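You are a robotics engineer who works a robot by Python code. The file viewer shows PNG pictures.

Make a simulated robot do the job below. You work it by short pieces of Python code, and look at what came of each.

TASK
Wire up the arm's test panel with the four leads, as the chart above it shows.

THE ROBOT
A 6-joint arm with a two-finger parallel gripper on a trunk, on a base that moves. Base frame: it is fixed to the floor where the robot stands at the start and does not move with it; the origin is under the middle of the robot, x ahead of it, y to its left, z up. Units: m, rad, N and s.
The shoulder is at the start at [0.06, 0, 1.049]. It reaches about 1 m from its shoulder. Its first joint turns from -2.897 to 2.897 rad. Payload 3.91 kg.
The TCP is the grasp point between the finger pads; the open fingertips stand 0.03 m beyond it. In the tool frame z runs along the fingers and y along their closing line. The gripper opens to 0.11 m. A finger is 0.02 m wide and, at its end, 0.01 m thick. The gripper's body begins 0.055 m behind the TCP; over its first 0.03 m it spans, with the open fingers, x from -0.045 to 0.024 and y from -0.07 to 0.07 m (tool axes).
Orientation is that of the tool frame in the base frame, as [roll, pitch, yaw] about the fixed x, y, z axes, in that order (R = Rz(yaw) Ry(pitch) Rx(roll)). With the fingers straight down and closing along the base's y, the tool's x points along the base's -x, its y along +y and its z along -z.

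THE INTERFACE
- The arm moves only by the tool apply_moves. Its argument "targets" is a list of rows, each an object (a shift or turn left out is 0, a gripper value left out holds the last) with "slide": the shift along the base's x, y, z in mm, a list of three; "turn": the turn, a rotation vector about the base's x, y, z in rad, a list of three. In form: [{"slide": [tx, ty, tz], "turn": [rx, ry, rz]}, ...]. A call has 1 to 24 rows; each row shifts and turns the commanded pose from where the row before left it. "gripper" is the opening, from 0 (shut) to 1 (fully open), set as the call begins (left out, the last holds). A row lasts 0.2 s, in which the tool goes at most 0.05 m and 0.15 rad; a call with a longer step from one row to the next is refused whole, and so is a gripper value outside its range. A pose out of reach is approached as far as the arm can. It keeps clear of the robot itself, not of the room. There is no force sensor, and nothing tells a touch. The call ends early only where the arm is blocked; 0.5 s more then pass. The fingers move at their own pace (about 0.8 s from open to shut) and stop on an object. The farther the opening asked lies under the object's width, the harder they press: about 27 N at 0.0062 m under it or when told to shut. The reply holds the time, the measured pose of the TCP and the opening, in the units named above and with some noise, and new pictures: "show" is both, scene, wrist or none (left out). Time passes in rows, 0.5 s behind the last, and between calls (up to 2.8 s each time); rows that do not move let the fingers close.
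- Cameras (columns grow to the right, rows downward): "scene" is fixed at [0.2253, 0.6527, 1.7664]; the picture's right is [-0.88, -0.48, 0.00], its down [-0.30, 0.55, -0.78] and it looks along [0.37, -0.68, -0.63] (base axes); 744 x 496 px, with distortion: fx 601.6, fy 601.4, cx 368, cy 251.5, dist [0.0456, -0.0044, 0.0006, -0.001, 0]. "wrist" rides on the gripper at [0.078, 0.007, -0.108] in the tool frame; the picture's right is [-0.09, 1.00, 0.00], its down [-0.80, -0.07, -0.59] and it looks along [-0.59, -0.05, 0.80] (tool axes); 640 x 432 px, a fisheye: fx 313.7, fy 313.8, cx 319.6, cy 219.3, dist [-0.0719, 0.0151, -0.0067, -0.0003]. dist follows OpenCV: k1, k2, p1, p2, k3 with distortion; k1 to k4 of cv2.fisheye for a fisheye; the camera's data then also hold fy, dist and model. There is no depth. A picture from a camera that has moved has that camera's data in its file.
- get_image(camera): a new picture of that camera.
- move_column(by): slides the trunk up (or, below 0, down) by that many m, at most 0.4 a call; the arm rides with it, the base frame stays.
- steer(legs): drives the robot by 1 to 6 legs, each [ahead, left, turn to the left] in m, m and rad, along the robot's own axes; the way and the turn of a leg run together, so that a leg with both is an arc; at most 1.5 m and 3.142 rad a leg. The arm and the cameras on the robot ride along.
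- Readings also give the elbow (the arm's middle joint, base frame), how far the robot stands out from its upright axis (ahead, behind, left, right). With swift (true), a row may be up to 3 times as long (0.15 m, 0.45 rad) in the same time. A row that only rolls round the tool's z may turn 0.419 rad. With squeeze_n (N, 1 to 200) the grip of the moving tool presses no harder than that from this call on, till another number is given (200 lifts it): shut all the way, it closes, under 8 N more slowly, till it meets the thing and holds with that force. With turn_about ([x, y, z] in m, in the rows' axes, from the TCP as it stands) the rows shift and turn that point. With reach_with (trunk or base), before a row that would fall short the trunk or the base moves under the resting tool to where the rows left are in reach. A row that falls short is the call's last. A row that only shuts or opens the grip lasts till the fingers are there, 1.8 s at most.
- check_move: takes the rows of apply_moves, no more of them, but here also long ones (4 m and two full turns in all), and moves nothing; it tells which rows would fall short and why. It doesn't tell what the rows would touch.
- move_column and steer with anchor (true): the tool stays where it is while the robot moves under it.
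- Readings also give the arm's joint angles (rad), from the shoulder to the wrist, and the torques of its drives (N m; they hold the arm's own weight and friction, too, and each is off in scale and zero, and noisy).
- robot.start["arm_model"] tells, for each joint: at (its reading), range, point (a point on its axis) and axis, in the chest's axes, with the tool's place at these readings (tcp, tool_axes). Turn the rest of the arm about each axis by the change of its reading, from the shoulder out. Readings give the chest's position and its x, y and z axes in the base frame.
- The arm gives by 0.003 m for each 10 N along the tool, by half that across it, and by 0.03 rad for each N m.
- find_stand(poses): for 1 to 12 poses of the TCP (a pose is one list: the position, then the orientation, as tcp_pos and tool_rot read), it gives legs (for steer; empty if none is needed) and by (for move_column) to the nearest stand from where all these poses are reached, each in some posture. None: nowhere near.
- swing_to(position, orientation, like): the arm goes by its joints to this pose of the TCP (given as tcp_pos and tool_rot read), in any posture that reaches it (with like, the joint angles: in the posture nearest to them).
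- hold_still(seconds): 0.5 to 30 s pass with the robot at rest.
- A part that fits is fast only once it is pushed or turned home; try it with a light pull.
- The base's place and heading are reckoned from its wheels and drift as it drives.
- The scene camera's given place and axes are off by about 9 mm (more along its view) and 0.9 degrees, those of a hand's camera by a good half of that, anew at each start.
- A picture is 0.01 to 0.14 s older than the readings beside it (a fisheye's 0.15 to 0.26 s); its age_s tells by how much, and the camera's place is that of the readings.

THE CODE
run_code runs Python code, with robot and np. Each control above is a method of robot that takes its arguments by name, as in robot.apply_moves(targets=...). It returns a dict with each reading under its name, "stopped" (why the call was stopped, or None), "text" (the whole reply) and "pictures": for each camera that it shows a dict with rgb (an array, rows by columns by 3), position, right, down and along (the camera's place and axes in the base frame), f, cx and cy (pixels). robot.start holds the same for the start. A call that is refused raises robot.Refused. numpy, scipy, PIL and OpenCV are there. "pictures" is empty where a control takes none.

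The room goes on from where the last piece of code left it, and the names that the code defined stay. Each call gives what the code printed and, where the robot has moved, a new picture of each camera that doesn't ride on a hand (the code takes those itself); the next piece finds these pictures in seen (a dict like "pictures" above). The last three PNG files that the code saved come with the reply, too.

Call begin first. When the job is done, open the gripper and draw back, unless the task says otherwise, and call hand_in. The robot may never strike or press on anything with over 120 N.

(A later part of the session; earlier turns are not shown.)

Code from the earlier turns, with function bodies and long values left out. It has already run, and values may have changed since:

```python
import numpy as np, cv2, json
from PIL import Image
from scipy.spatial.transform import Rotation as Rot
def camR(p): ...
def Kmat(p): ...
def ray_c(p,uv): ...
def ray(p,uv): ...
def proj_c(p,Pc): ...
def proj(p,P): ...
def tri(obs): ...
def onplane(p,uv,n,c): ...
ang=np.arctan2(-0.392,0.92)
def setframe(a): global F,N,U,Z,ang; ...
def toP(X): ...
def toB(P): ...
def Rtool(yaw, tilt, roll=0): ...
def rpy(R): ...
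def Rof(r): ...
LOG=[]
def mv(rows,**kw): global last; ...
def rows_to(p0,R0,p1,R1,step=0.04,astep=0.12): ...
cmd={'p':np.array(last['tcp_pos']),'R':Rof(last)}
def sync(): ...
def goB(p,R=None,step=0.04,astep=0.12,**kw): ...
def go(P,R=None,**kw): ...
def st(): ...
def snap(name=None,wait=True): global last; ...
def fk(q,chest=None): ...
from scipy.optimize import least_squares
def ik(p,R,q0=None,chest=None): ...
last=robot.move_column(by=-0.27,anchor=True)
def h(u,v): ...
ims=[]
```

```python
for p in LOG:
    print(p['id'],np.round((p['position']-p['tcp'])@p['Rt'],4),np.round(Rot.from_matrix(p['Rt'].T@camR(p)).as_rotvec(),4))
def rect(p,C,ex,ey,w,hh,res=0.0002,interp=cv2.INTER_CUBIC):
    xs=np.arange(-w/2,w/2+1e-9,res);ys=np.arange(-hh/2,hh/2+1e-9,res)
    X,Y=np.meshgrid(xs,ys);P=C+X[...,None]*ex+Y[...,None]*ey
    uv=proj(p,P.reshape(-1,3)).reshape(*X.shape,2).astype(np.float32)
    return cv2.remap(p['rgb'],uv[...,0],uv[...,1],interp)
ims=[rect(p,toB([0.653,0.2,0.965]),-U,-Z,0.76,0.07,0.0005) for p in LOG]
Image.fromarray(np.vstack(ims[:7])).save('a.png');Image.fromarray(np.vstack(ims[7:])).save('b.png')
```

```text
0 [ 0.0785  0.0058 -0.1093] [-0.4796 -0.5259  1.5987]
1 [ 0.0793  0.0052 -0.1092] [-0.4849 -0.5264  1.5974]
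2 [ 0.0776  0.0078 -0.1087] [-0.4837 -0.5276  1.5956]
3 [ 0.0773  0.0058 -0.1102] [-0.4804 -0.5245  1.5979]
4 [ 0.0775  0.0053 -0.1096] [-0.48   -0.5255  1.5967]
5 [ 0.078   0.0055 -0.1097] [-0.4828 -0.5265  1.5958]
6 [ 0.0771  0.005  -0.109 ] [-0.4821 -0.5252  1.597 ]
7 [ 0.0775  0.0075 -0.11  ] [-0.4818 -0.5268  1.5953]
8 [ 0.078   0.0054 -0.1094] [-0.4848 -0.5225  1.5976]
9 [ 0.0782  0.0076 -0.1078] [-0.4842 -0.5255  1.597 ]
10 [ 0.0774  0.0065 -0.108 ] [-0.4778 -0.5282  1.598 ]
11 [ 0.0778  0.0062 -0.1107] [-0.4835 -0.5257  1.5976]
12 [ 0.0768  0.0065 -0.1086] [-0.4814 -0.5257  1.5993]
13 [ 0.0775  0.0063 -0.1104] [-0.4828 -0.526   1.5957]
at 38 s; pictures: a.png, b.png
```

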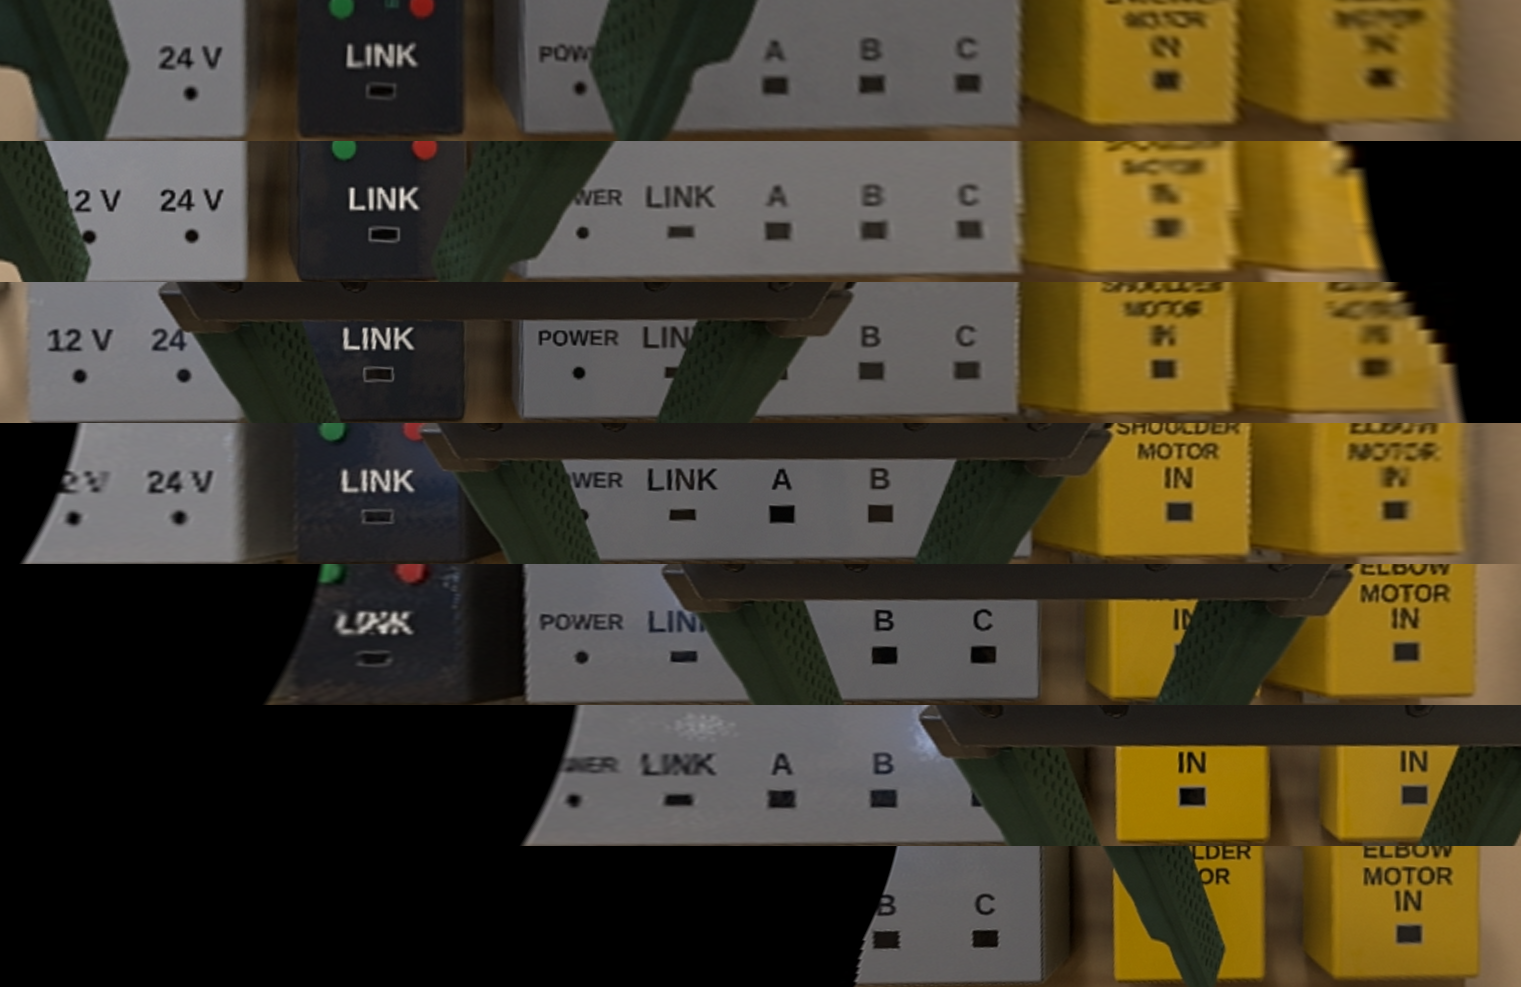

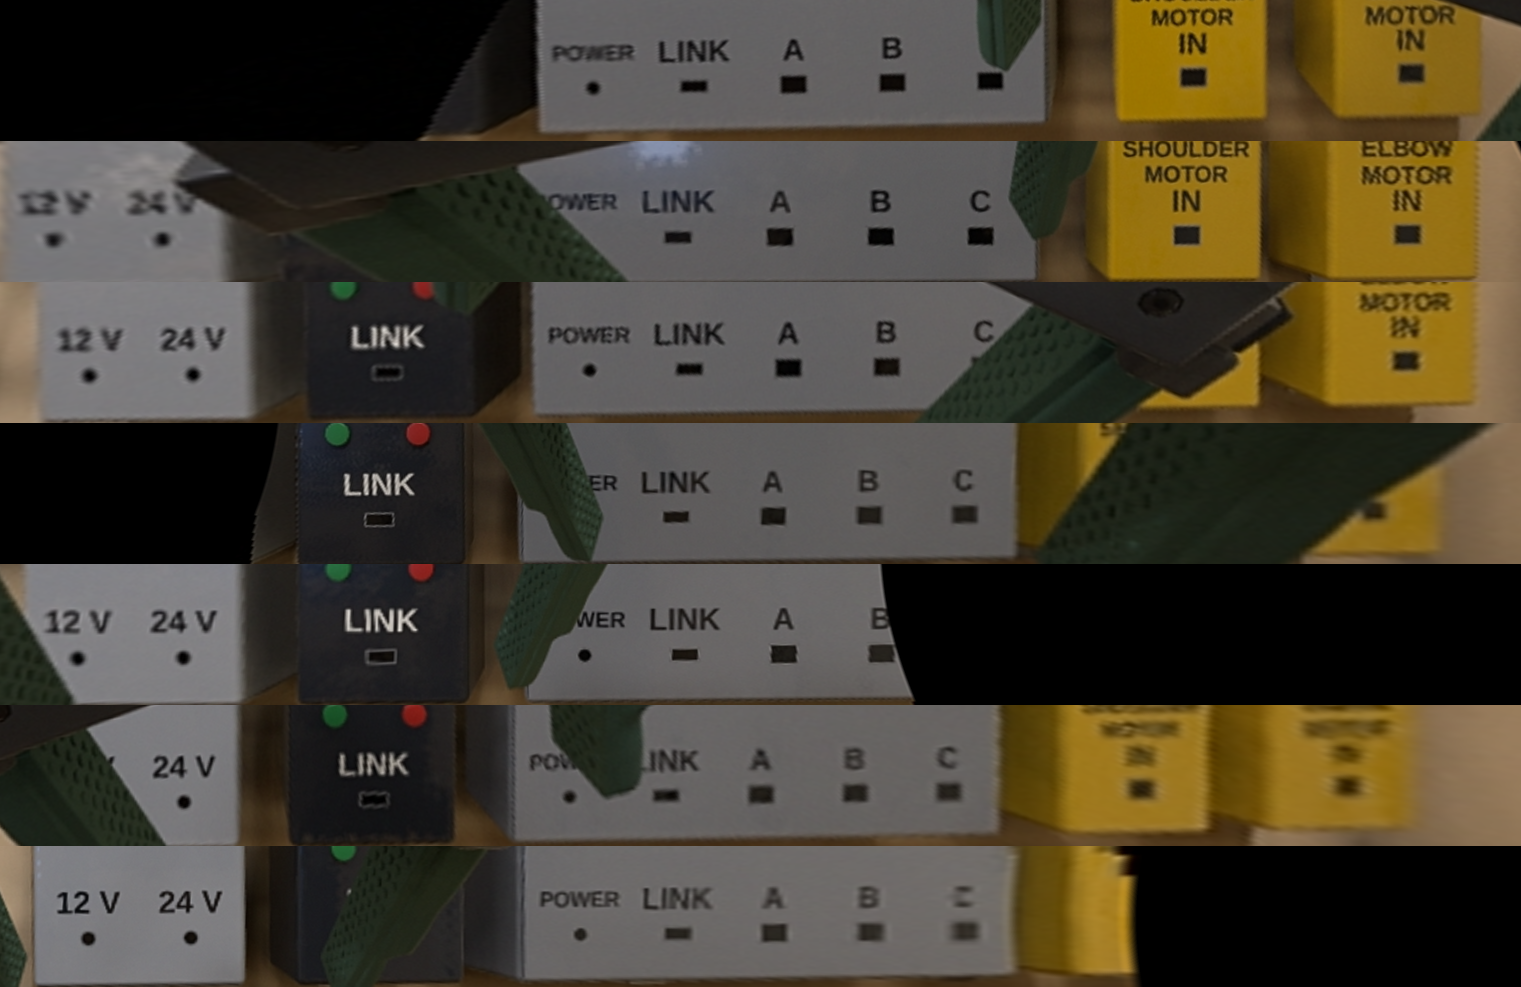

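```python
G={0:{'24':(191,93),'TL':(381,91),'PW':(580,88),'A':(775,85),'B':(872,84),'C':(967,83),'SH':(1166,80)},
1:{'24':(191,236),'TL':(384,234),'PW':(582,232),'CL':(681,232),'A':(778,231),'B':(874,230),'C':(970,229)},
2:{'12':(80,376),'24':(184,375),'TL':(379,374),'PW':(579,372),'B':(871,371),'C':(967,370),'SH':(1163,369)},
3:{'24':(179,517),'TL':(377,516),'CL':(682,514),'A':(782,513),'B':(880,513),'SH':(1179,511),'EL':(1395,510)},
4:{'PW':(582,657),'CL':(684,656),'B':(884,655),'C':(983,654),'EL':(1406,652)},
5:{'CL':(679,799),'A':(781,799),'B':(883,798),'SH':(1192,796),'EL':(1414,794)},
6:{'C':(985,938),'EL':(1409,934)},
7:{'PW':(593,88),'CL':(694,86),'A':(793,84),'B':(892,82),'SH':(1193,77),'EL':(1411,73)},
8:{'CL':(678,237),'A':(780,237),'B':(881,236),'C':(980,236),'SH':(1187,235),'EL':(1407,234)},
9:{'12':(89,375),'24':(193,374),'TL':(387,372),'PW':(589,370),'CL':(689,369),'A':(788,367),'B':(886,366),'EL':(1406,361)},
10:{'TL':(379,519),'CL':(676,517),'A':(773,516),'B':(869,515),'C':(965,514)},
11:{'12':(78,658),'24':(183,657),'TL':(381,656),'PW':(584,655),'CL':(684,654),'A':(783,654)},
12:{'24':(184,802),'TL':(374,799),'PW':(569,797),'A':(761,794),'B':(855,793),'C':(948,791)},
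13:{'12':(88,938),'24':(191,937),'PW':(580,934),'CL':(678,933),'A':(774,933),'B':(870,932)}}
def sock_center(p,C,nm,res=0.0002):
    for it in range(3):
        im=rect(p,C,-U,-Z,0.022,0.016,res).astype(float)
        g=im[...,:2].mean(2)
        bg=np.median(np.r_[g[0],g[-1],g[:,0],g[:,-1]])
        if nm=='TL':
            w=np.clip(g-bg-3,0,None)
            # template: bright rim
            T=np.zeros((41,85),np.float32);cv2.rectangle(T,(8,5),(76,35),1,3);T=cv2.GaussianBlur(T,(0,0),2.5)
            T2=np.zeros((41,85),np.float32);T2[10:31,13:72]=1;T=T-0.25*cv2.GaussianBlur(T2,(0,0),2.5)
            m=cv2.matchTemplate(g.astype(np.float32),T,cv2.TM_CCOEFF_NORMED);y,x=np.unravel_index(m.argmax(),m.shape);cx,cy=x+42,y+20
        else:
            lo=np.percentile(g,4)
            w=np.clip((bg-g)/(bg-lo)-0.3,0,0.4)
            Y,X=np.mgrid[:g.shape[0],:g.shape[1]];cx=(w*X).sum()/w.sum();cy=(w*Y).sum()/w.sum()
        C=C-U*(cx*res-0.011)-Z*(cy*res-0.008)
    return C
OBS=[]
for i,d in G.items():
    for nm,(x,y) in d.items():
        y=y-141*(i%7)
        C=toB([0.653,0.2+0.38-x*0.0005,0.965+0.035-y*0.0005])
        C2=sock_center(LOG[i],C,nm)
        if np.linalg.norm(C2-C)>0.001: print('moved',i,nm,toP(C2-C))
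        OBS.append((i,nm,proj(LOG[i],C2)[0]))
names=['12','24','TL','PW','CL','A','B','C','SH','EL']
def corr(p,x):
    q=dict(p);R=camR(p);q['position']=p['position']+R@x[:3];R2=R@Rot.from_rotvec(x[3:6]).as_matrix()
    q['right'],q['down'],q['along']=R2.T;return q
def res(x):
    cams={i:corr(LOG[i],x) for i in G};P=x[6:].reshape(-1,3)
    return np.concatenate([proj(cams[i],P[names.index(nm)])[0]-uv for i,nm,uv in OBS])
x0=np.r_[np.zeros(6),np.concatenate([tri([(LOG[i],uv) for i,n_,uv in OBS if n_==nm])[0] for nm in names])]
print('rms0',res(x0).std())
o=least_squares(res,x0,loss='soft_l1',f_scale=0.5,x_scale=0.001);print('rms',o.fun.std(),o.x[:6])
for nm,P in zip(names,o.x[6:].reshape(-1,3)): print(nm,toP(P))
e=o.fun.reshape(-1,2)
for i in G: print(i,np.round(e[[k for k,ob in enumerate(OBS) if ob[0]==i]].mean(0),2),np.round(e[[k for k,ob in enumerate(OBS) if ob[0]==i]].std(0),2))
```

```text
moved 0 PW [ 0.     -0.0086  0.0038]
moved 5 EL [-0.     -0.0013 -0.001 ]
moved 11 12 [-0.      0.0015 -0.0008]
moved 12 PW [ 0.     -0.0013  0.0011]
rms0 1.7154084273501147
rms 0.9055078962443917 [-0.0052 -0.0071  0.0048  0.0015 -0.0012  0.005 ]
12 [0.6506 0.5297 0.9463]
24 [0.6519 0.4797 0.9461]
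TL [0.6538 0.3845 0.9457]
PW [0.656  0.2845 0.946 ]
CL [0.657  0.2344 0.9457]
A [0.6578 0.1845 0.9456]
B [0.659  0.1343 0.9456]
C [0.66   0.0842 0.9452]
SH [ 0.6617 -0.0205  0.9455]
EL [ 0.6657 -0.1375  0.9448]
0 [ 1.31 -0.25] [2.69 1.2 ]
1 [1.02 0.89] [0.31 0.25]
2 [-0.61 -0.2 ] [0.43 0.37]
3 [ 0.74 -0.21] [0.34 0.15]
4 [ 0.85 -0.59] [0.37 0.41]
5 [-0.5   0.27] [0.54 0.17]
6 [-0.4   0.55] [0.03 0.22]
7 [-0.06 -0.55] [0.2  0.34]
8 [-0.13  0.04] [0.38 0.3 ]
9 [-0.2   0.22] [0.35 0.26]
10 [0.02 1.46] [0.28 0.42]
11 [-0.29 -0.18] [0.15 0.3 ]
12 [-0.61 -0.04] [0.56 0.13]
13 [-0.09 -0.77] [0.13 0.24]
at 38 s; pictures: none, as the robot has not moved
```

```python
OBS=[ob for ob in OBS if (ob[0],ob[1]) not in [(0,'PW'),(5,'EL'),(11,'12'),(12,'PW')]]
def res2(x):
    n=len(G);D=x[36:].reshape(n,6)
    cams={i:corr(corr(LOG[i],x),D[k]) for k,i in enumerate(G)};P=x[6:36].reshape(-1,3)
    r=np.concatenate([proj(cams[i],P[names.index(nm)])[0]-uv for i,nm,uv in OBS])/0.15
    return np.r_[r,(D[:,:3]/0.0005).ravel(),(D[:,3:]/0.0015).ravel(),x[:3]/0.005,x[3:6]/0.008]
o2=least_squares(res2,np.r_[o.x,np.zeros(6*len(G))],x_scale=0.001)
print('px rms',o2.fun[:2*len(OBS)].std()*0.15,o2.x[:6]);
cov=np.linalg.inv(o2.jac.T@o2.jac);print('sd',np.sqrt(np.diag(cov))[:9])
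print(np.round(o2.x[36:].reshape(-1,6)*1000,1))
PS=o2.x[6:36].reshape(-1,3)
for nm,P in zip(names,PS): print(nm,toP(P))
k=np.polyfit(toP(PS)[:,1],toP(PS)[:,0],1);print(k,toP(PS)[:,0]-np.polyval(k,toP(PS)[:,1]))
XC=o2.x[:6]
# nominal mount from the log
c0=np.mean([(p['position']-p['tcp'])@p['Rt'] for p in LOG],0);R0c=Rot.from_matrix([p['Rt'].T@camR(p) for p in LOG]).mean().as_matrix()
print(c0,R0c.T)
cT=c0+R0c@XC[:3];RT=R0c@Rot.from_rotvec(XC[3:6]).as_matrix();print(cT)
def toolcam(c,R):
    q={k:v for k,v in LOG[-1].items()};q['position']=c;q['right'],q['down'],q['along']=R.T;return q
im=cv2.resize(np.median([p['rgb'] for p in LOG],0).astype(np.uint8),None,fx=4,fy=4,interpolation=cv2.INTER_CUBIC)
for q,col in[(toolcam(c0,R0c),(255,0,0)),(toolcam(cT,RT),(0,255,255))]:
    for sy in(-1,1):
        for P in [[0.01,0.055,0.03],[-0.01,0.055,0.03],[0.01,0.065,0.03],[0.01,0.055,0.0],[-0.01,0.055,0.0],[0.024,0.07,-0.055]]:
            u,v=(proj(q,np.array(P)*[1,sy,1])[0]+0.5)*4-0.5;cv2.circle(im,(int(u),int(v)),3,col,-1)
Image.fromarray(im[600:1500,400:2300]).save('a.png')
```

```text
px rms 0.044974120965257505 [-0.0048 -0.0055  0.0048  0.0064 -0.0034  0.0047]
sd [0.0005 0.0008 0.0007 0.0014 0.0013 0.001  0.0009 0.0006 0.0009]
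[[ 0.1  0.3 -0.1 -0.9  1.2 -1.1]
 [ 0.7  0.5  0.3 -1.   1.6 -0.2]
 [-0.7 -0.3 -0.3  0.6 -0.7  0.7]
 [ 0.3 -0.2  0.3  0.5  0.9 -0. ]
 [ 0.6 -0.4  0.2  0.8  1.2  0.4]
 [-0.2 -0.1  0.3  0.3 -0.9  1.1]
 [ 0.1  0.2  0.1 -0.6  0.1  0. ]
 [-0.  -0.4  0.1  1.3 -0.1  1. ]
 [ 0.2  0.1 -0.4  0.5 -1.  -1.4]
 [-0.1  0.3 -0.6 -1.1 -0.7  0.2]
 [-0.2  0.8 -0.3 -1.9  0.6 -0.3]
 [-0.1 -0.4  0.2  0.7 -1.2  0.3]
 [-0.2  0.1 -0.5 -0.3 -1.7 -1.8]
 [-0.5 -0.6  0.5  1.3  0.7  1.2]]
12 [0.6518 0.5295 0.9461]
24 [0.6527 0.4795 0.9461]
TL [0.6543 0.3843 0.9461]
PW [0.6563 0.2843 0.946 ]
CL [0.6572 0.2342 0.946 ]
A [0.658  0.1842 0.946 ]
B [0.6589 0.1342 0.9459]
C [0.6598 0.0841 0.9459]
SH [ 0.6618 -0.021   0.9458]
EL [ 0.664  -0.1362  0.9457]
[-0.0183  0.6614] [ 0.0001  0.     -0.0001  0.      0.     -0.     -0.     -0.0001 -0.      0.0001]
[ 0.0777  0.0062 -0.1093] [[-0.088   0.9961 -0.0005]
 [-0.801  -0.0711 -0.5945]
 [-0.5922 -0.0519  0.8041]]
[ 0.0797  0.0016 -0.1022]
at 38 s; pictures: a.png
```

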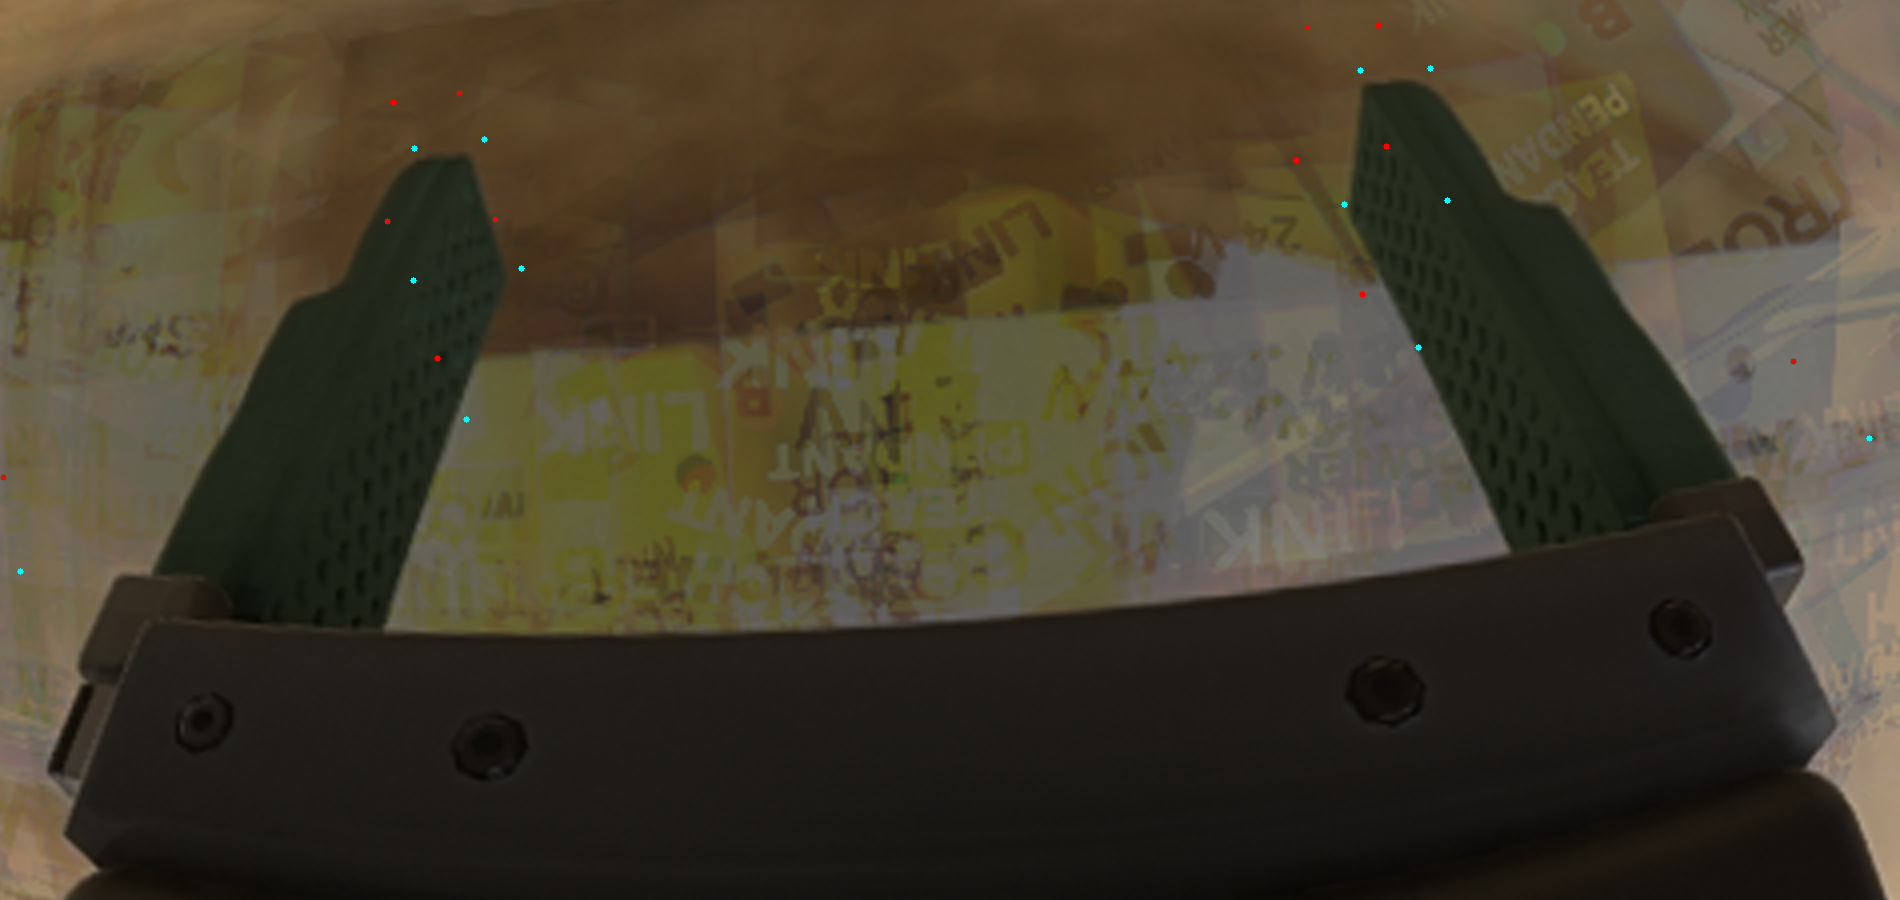

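```python
setframe(ang+np.arctan(0.0183))
SOCK={nm:P for nm,P in zip(names,PS)}
for nm in names: print(nm,toP(SOCK[nm]))
NF=np.mean([toP(SOCK[nm])[0] for nm in names]);print(NF)
def cal(p): return corr(p,XC)
ims=[]
for P,y,t in [([0.56,0.47,0.97],0,5),([0.56,0.33,0.97],0,5),([0.56,0.05,0.97],0,5),([0.56,-0.05,0.97],0,5)]:
    go(P,Rtool(y,t));p=snap();st();ims.append(p['rgb'])
Image.fromarray(np.vstack([np.hstack(ims[:2]),np.hstack(ims[2:4])])).save('a.png')
```

```text
12 [0.6614 0.5175 0.9461]
24 [0.6613 0.4675 0.9461]
TL [0.6612 0.3723 0.9461]
PW [0.6614 0.2723 0.946 ]
CL [0.6613 0.2222 0.946 ]
A [0.6613 0.1721 0.946 ]
B [0.6613 0.1221 0.9459]
C [0.6612 0.072  0.9459]
SH [ 0.6613 -0.0331  0.9458]
EL [ 0.6614 -0.1483  0.9457]
0.6613189604452668
t 41.0 tcpP [0.5605 0.47   0.9689] err mm [ 0.5 -0.  -1.1] rot err [-0.003 -0.001 -0.005] gap 0.11 q [-0.257, 0.414, 0.0, 1.087, -0.054, 1.571, 0.644]
t 42.8 tcpP [0.5582 0.33   0.9683] err mm [-1.8 -0.  -1.7] rot err [-0.002  0.    -0.006] gap 0.11 q [0.005, 0.291, 0.0, 1.244, -0.035, 1.524, 0.386]
t 45.7 tcpP [0.5591 0.0505 0.9702] err mm [-0.9  0.5  0.2] rot err [ 0.003  0.002 -0.006] gap 0.11 q [0.639, 0.346, 0.0, 1.162, 0.023, 1.55, -0.25]
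t 47.3 tcpP [ 0.56   -0.0488  0.9686] err mm [-0.   1.2 -1.4] rot err [ 0.003  0.    -0.006] gap 0.11 q [0.829, 0.457, 0.0, 1.012, 0.038, 1.593, -0.438]
at 47 s; pictures: scene, a.png
```

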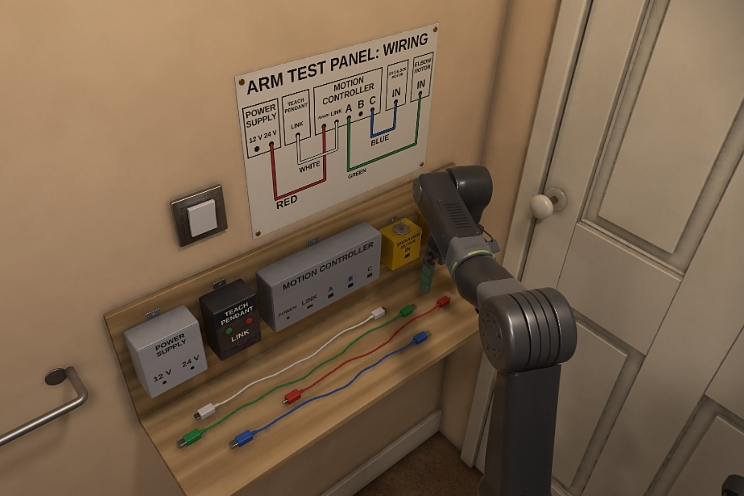

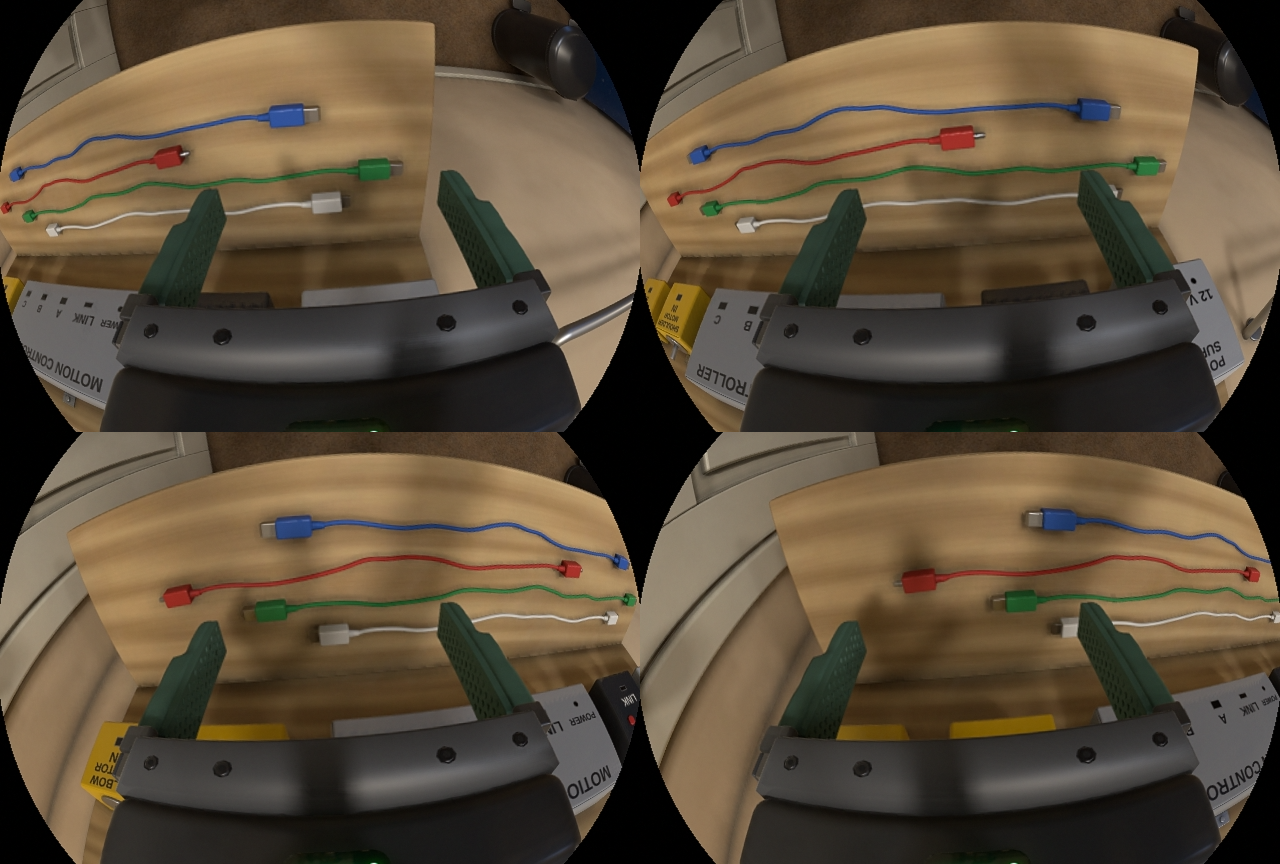

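```python
C_=[cal(p) for p in LOG]
print('corner L front',[ (toP(X),e) for X,e in [tri([(C_[14],(434,23)),(C_[15],(1198-640,50)),(C_[0],h(968,8)),(C_[12],(569,457-432))])]])
print('corner R front',[ (toP(X),e) for X,e in [tri([(C_[16],(68,532-432)),(C_[17],(770-640,500-432)),(C_[6],(124,50)),(C_[7],(726-640,141))])]])
print('corner R back',[ (toP(X),e) for X,e in [tri([(C_[4],(104,606-432)),(C_[5],(827-640,592-432)),(C_[6],(288,146)),(C_[8],(67,497-432))])]])
print('corner L back',[ (toP(X),e) for X,e in [tri([(C_[13],(1054-640,528-432)),(C_[1],h(885,237)),(C_[0],h(895,269)),(C_[14],(419,235))])]])
print('knob',[ (toP(X),e) for X,e in [tri([(C_[6],(92,374)),(C_[7],(715-640,392)),(C_[10],(66,315))])]])
def grid(im,C,ex_sign,res,w,hh,stepm=0.01):
    return im
def topview(p,n,u,z,w=0.12,hh=0.16,res=0.0002,gridstep=0.01):
    im=rect(p,toB([n,u,z]),-U,-N,w,hh,res).copy()
    for uu in np.arange(np.ceil((u-w/2)/gridstep),np.floor((u+w/2)/gridstep)+1)*gridstep:
        x=int(round((u+w/2-uu)/res));cv2.line(im,(x,0),(x,8),(255,255,255),1);cv2.putText(im,'%d'%round(uu*1000),(x-12,20),0,0.35,(255,255,255),1)
    for nn in np.arange(np.ceil((n-hh/2)/gridstep),np.floor((n+hh/2)/gridstep)+1)*gridstep:
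        y=int(round((n+hh/2-nn)/res));cv2.line(im,(0,y),(8,y),(255,255,255),1);cv2.putText(im,'%d'%round(nn*1000),(10,y+4),0,0.35,(255,255,255),1)
    return im
Image.fromarray(np.hstack([topview(C_[i],0.61,0.47,0.836,0.13,0.16) for i in (14,13)])).save('a.png')
Image.fromarray(np.hstack([topview(C_[i],0.61,-0.01,0.836,0.22,0.16,0.0003) for i in (16,4)])).save('b.png')
```

```text
corner L front [(array([0.4888, 0.5629, 0.8174]), [array([-0.4, -1.1]), array([-0.2, -0.8]), array([-0. , -1.3]), array([0. , 3.4])])]
corner R front [(array([ 0.4896, -0.216 ,  0.8174]), [array([-1.1,  0.5]), array([-0.3,  1. ]), array([-0.3,  0.1]), array([ 0.7, -1.9])])]
corner R back [(array([ 0.7143, -0.2141,  0.8229]), [array([-0.3,  0.9]), array([ 0.3, -0.6]), array([-0.6,  0.1]), array([ 0.5, -0.3])])]
corner L back [(array([0.7155, 0.5616, 0.8223]), [array([-0.8, -0.4]), array([ 0.4, -0.1]), array([0.3, 0.3]), array([-0.1,  0.1])])]
knob [(array([ 0.5087, -0.2618,  1.0595]), [array([-1.7,  0.1]), array([-1.7, -3.2]), array([1.5, 1.6])])]
at 47 s; pictures: a.png, b.png
```

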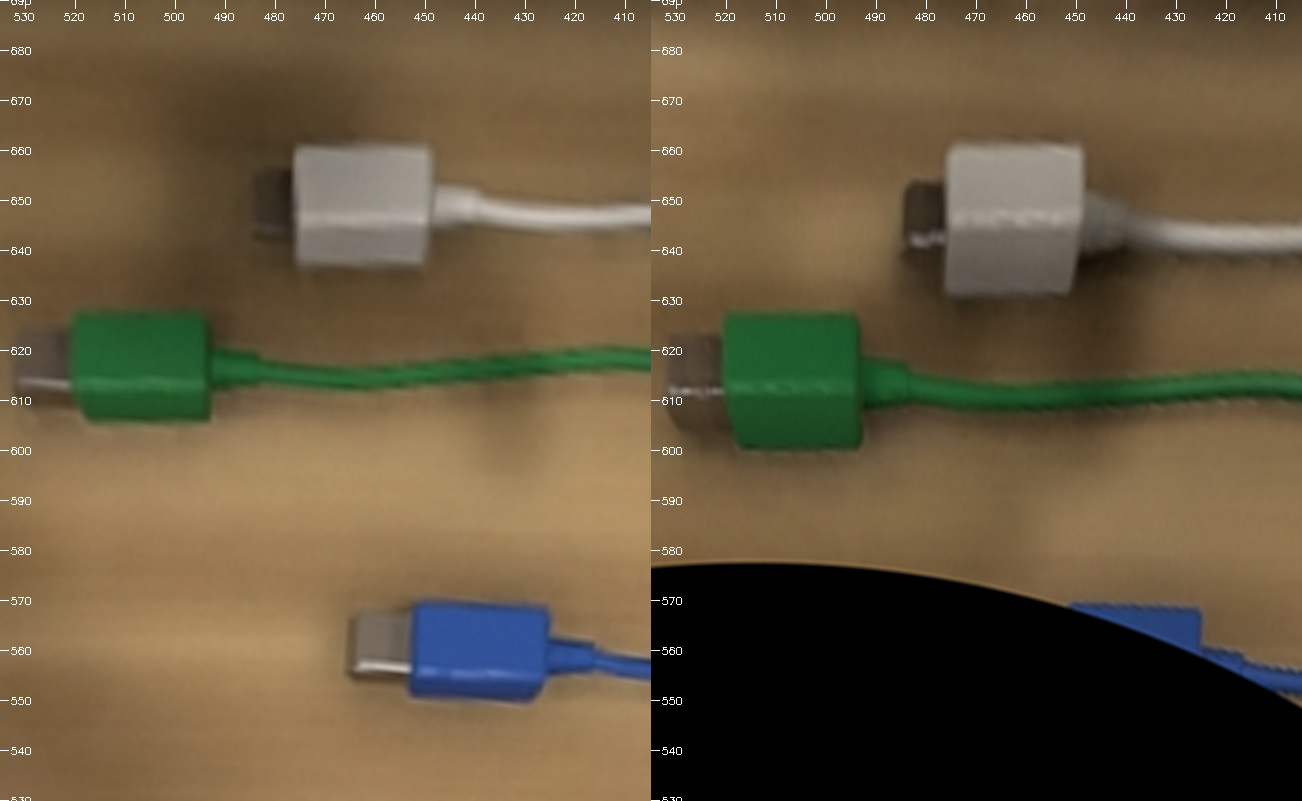

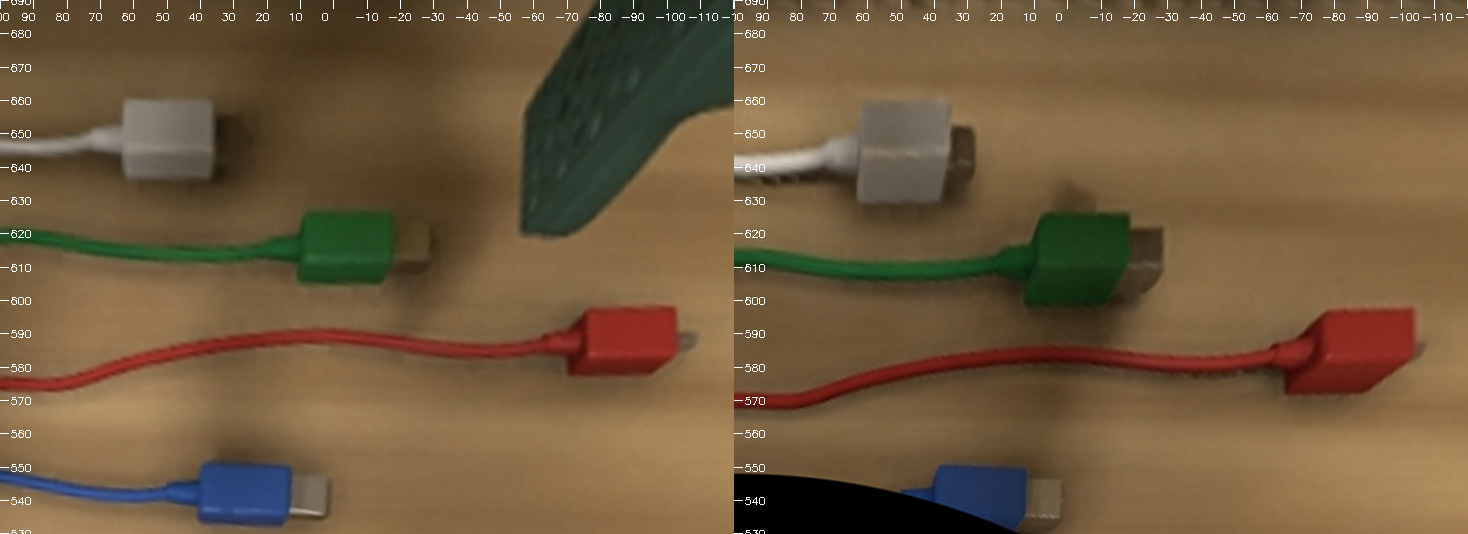

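```python
go([0.60,0.122,0.965],Rtool(0,35),gripper=0.27);st()
p=snap('a.png');st()
c=cal(p)
Image.fromarray(rect(c,SOCK['B'],-U,-Z,0.13,0.04,0.0001)).save('b.png')
```

```text
t 49.4 tcpP [0.5992 0.1195 0.9648] err mm [-0.8 -2.5 -0.2] rot err [0.005 0.001 0.001] gap 0.0299 q [0.503, 0.18, 0.0, 1.459, 0.093, 0.899, -0.152]
t 49.9 tcpP [0.5993 0.1196 0.9648] err mm [-0.7 -2.4 -0.2] rot err [0.005 0.001 0.001] gap 0.0299 q [0.503, 0.18, 0.0, 1.459, 0.093, 0.899, -0.152]
at 50 s; pictures: scene, a.png, b.png
```

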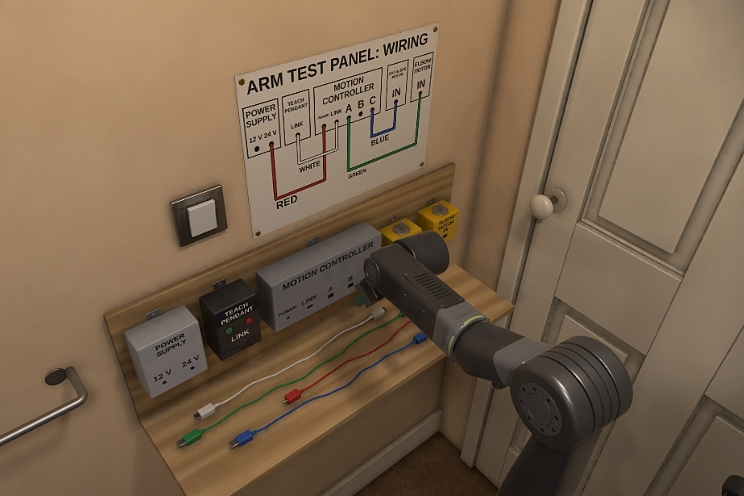

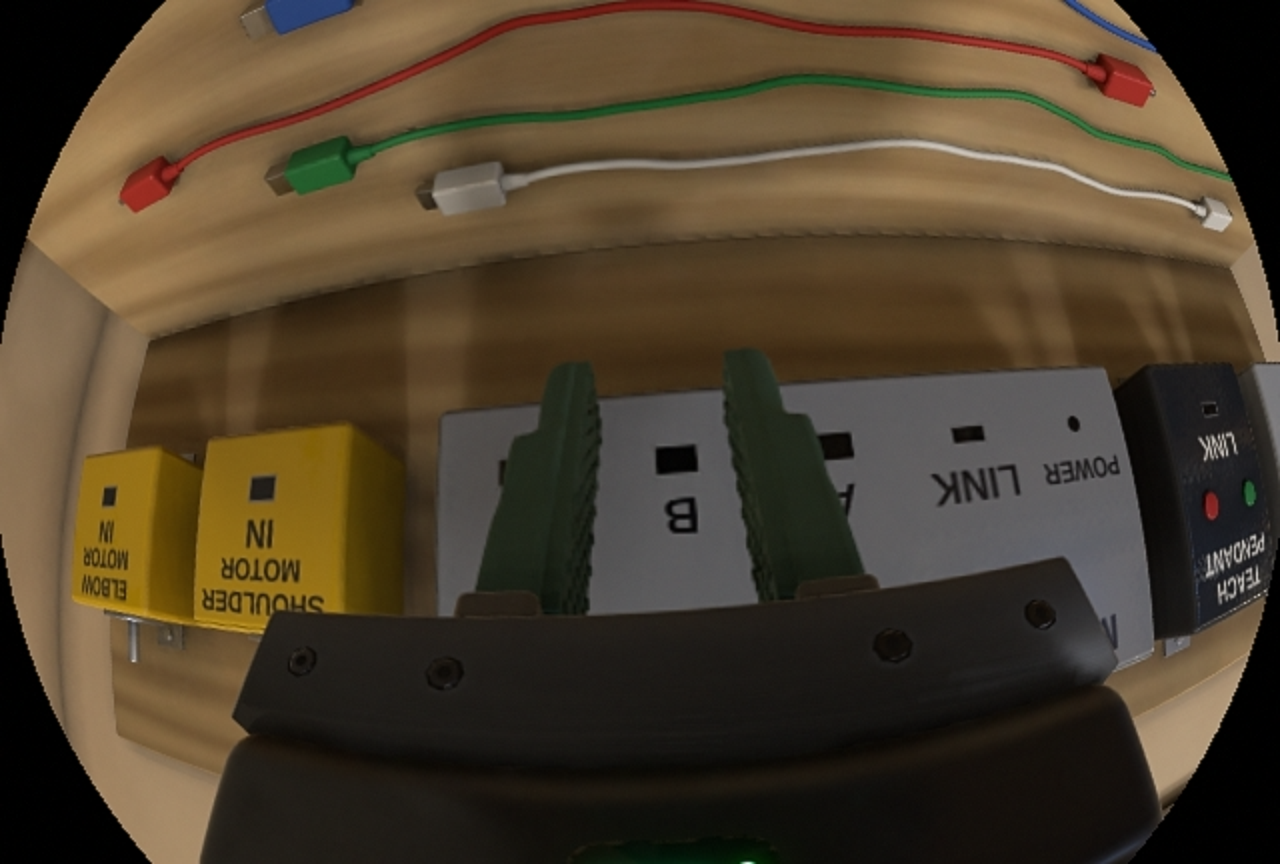

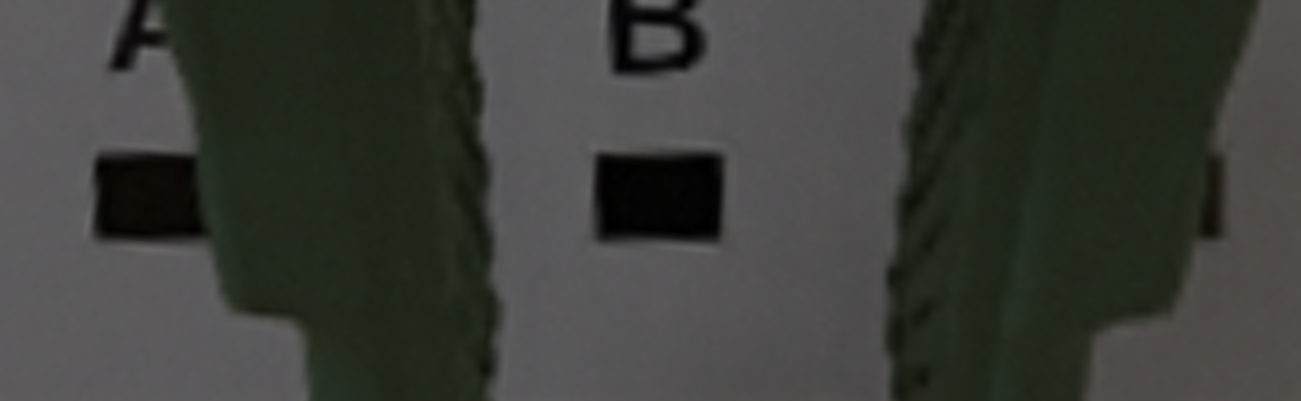

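```python
TC=toolcam(cT,RT)
for uv in [(272,612),(1062,558),(234,716),(1117,660),(240,738),(1110,686),(200,860),(1162,820)]:
    print(uv,onplane(TC,h(*uv),[1,0,0],0.024)[0])
# scene calibration
SC=seen['scene']
sp={'12':(165,382.3),'24':(192.5,367.7),'TL':(242,342.7),'PW':(288,317.7),'CL':(309.8,306.5),'A':(330.7,295.3),'B':(350.5,285),'C':(369.5,275),'SH':(407,255.7),'EL':(445,235.7)}
P3=[SOCK[k] for k in sp]+[toB([0.489,-0.215,0.8225]),toB([0.715,-0.2145,0.8225]),toB([0.715,0.562,0.8225]),toB([0.562,0.439,0.831]),toB([0.544,0.026,0.831]),toB([0.591,-0.089,0.831]),toB([0.620,0.507,0.831])]
uv=np.array(list(sp.values())+[(514,305),(444,256),(140,421),(243.5,438.5),(420.5,337.3),(443.5,301.5),(191.5,437.5)])
oo=least_squares(lambda x:np.r_[(proj(corr(SC,x),P3)-uv).ravel()/0.5,x[:3]/0.02,x[3:]/0.02],np.zeros(6),x_scale=0.01);XS=oo.x;print(XS,oo.fun[:-6].std()*0.5)
SCc=corr(SC,XS)
go([0.50,0.2,1.05],Rtool(0,35))
for P,R in [([0.38,0.42,1.36],Rtool(0,70)),([0.38,0.42,1.36],Rtool(0,70,0)@Rot.from_euler('z',-90,degrees=True).as_matrix())]:
    q,e=ik(toB(P),R);print(np.round(q,2),e)
print(robot.check_move(targets=rows_to(cmd['p'],cmd['R'],toB([0.38,0.42,1.36]),Rtool(0,70)))['text'])
```

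```text
(272, 612) [ 0.024  -0.0542 -0.059 ]
(1062, 558) [ 0.024   0.0518 -0.059 ]
(234, 716) [ 0.024  -0.0537 -0.0766]
(1117, 660) [ 0.024   0.0524 -0.0765]
(240, 738) [ 0.024  -0.0514 -0.0795]
(1110, 686) [ 0.024   0.0496 -0.0796]
(200, 860) [ 0.024  -0.0524 -0.0978]
(1162, 820) [ 0.024   0.0506 -0.0993]
[ 0.005   0.0152  0.0001  0.0118  0.0229 -0.0158] 0.3616964901120124
[-0.94 -0.07  0.    1.   -1.15  1.59  0.89] 2.862096735774545e-10
[-0.94 -0.07  0.    1.   -1.15  1.59 -0.68] 9.520637079275306e-14
would fall short: row 3, 4, 5, 6, 7, 8, 9, 10 (row 3: the arm would meet the robot's body; short by 0.037 m and 0.052 rad; another posture of the arm reaches the last pose; with reach_with the robot looks for a place from which the rows are in reach)
at 52 s; pictures: scene
```

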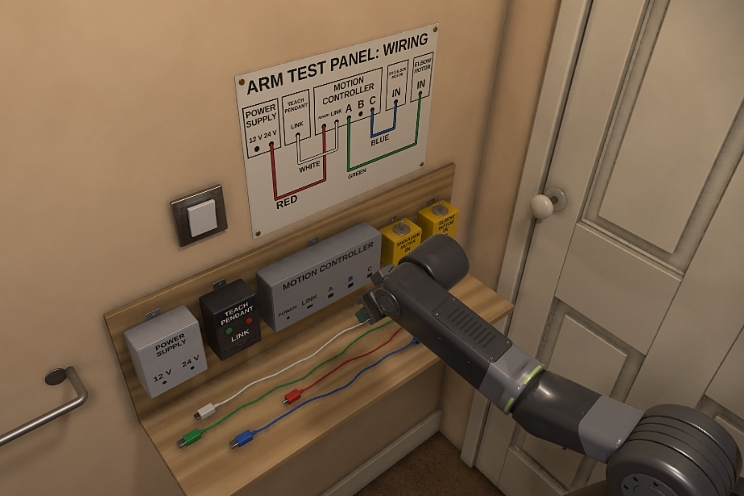

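```python
def chk(P,R): return robot.check_move(targets=rows_to(cmd['p'],cmd['R'],toB(P),R,0.06,0.2)[:24])['text']
def scn(P=None,size=160,k=5):
    p=robot.get_image(camera='scene')['pictures']['scene'];c=corr(p,XS)
    if P is None: return c
    u,v=proj(c,P)[0];u=int(np.clip(u,size//2,744-size//2));v=int(np.clip(v,size//2,496-size//2))
    return c,cv2.resize(p['rgb'][v-size//2:v+size//2,u-size//2:u+size//2],None,fx=k,fy=k,interpolation=cv2.INTER_CUBIC),(u-size//2,v-size//2,k)
def drawbox(im,c,o,lo,hi,col=(0,255,255)):
    R=Rof(last);t=np.array(last['tcp_pos'])
    V=np.array([[x,y,z] for x in(lo[0],hi[0]) for y in(lo[1],hi[1]) for z in(lo[2],hi[2])]);uv=(proj(c,t+V@R.T)-o[:2]+0.5)*o[2]-0.5
    for a in range(8):
        for b in (1,2,4):
            if a&b==0: cv2.line(im,tuple(int(x) for x in uv[a]),tuple(int(x) for x in uv[a|b]),col,1)
P=[0.47,0.40,1.25]
t1=chk(P,Rtool(60,50));print(t1)
if t1.startswith('every'):
    go(P,Rtool(60,50));st()
    c,im,o=scn(cmd['p']-0.08*cmd['R'][:,2],240,4);drawbox(im,c,o,[-0.045,-0.053,-0.085],[0.024,0.053,-0.055]);Image.fromarray(im).save('a.png')
```

```text
every row is in reach
t 54.1 tcpP [0.4679 0.4006 1.2478] err mm [-2.1  0.6 -2.2] rot err [-0.003  0.004  0.002] gap 0.0299 q [0.059, -0.003, 0.0, 0.871, 0.531, 1.552, -0.527]
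at 54 s; pictures: scene, a.png
```

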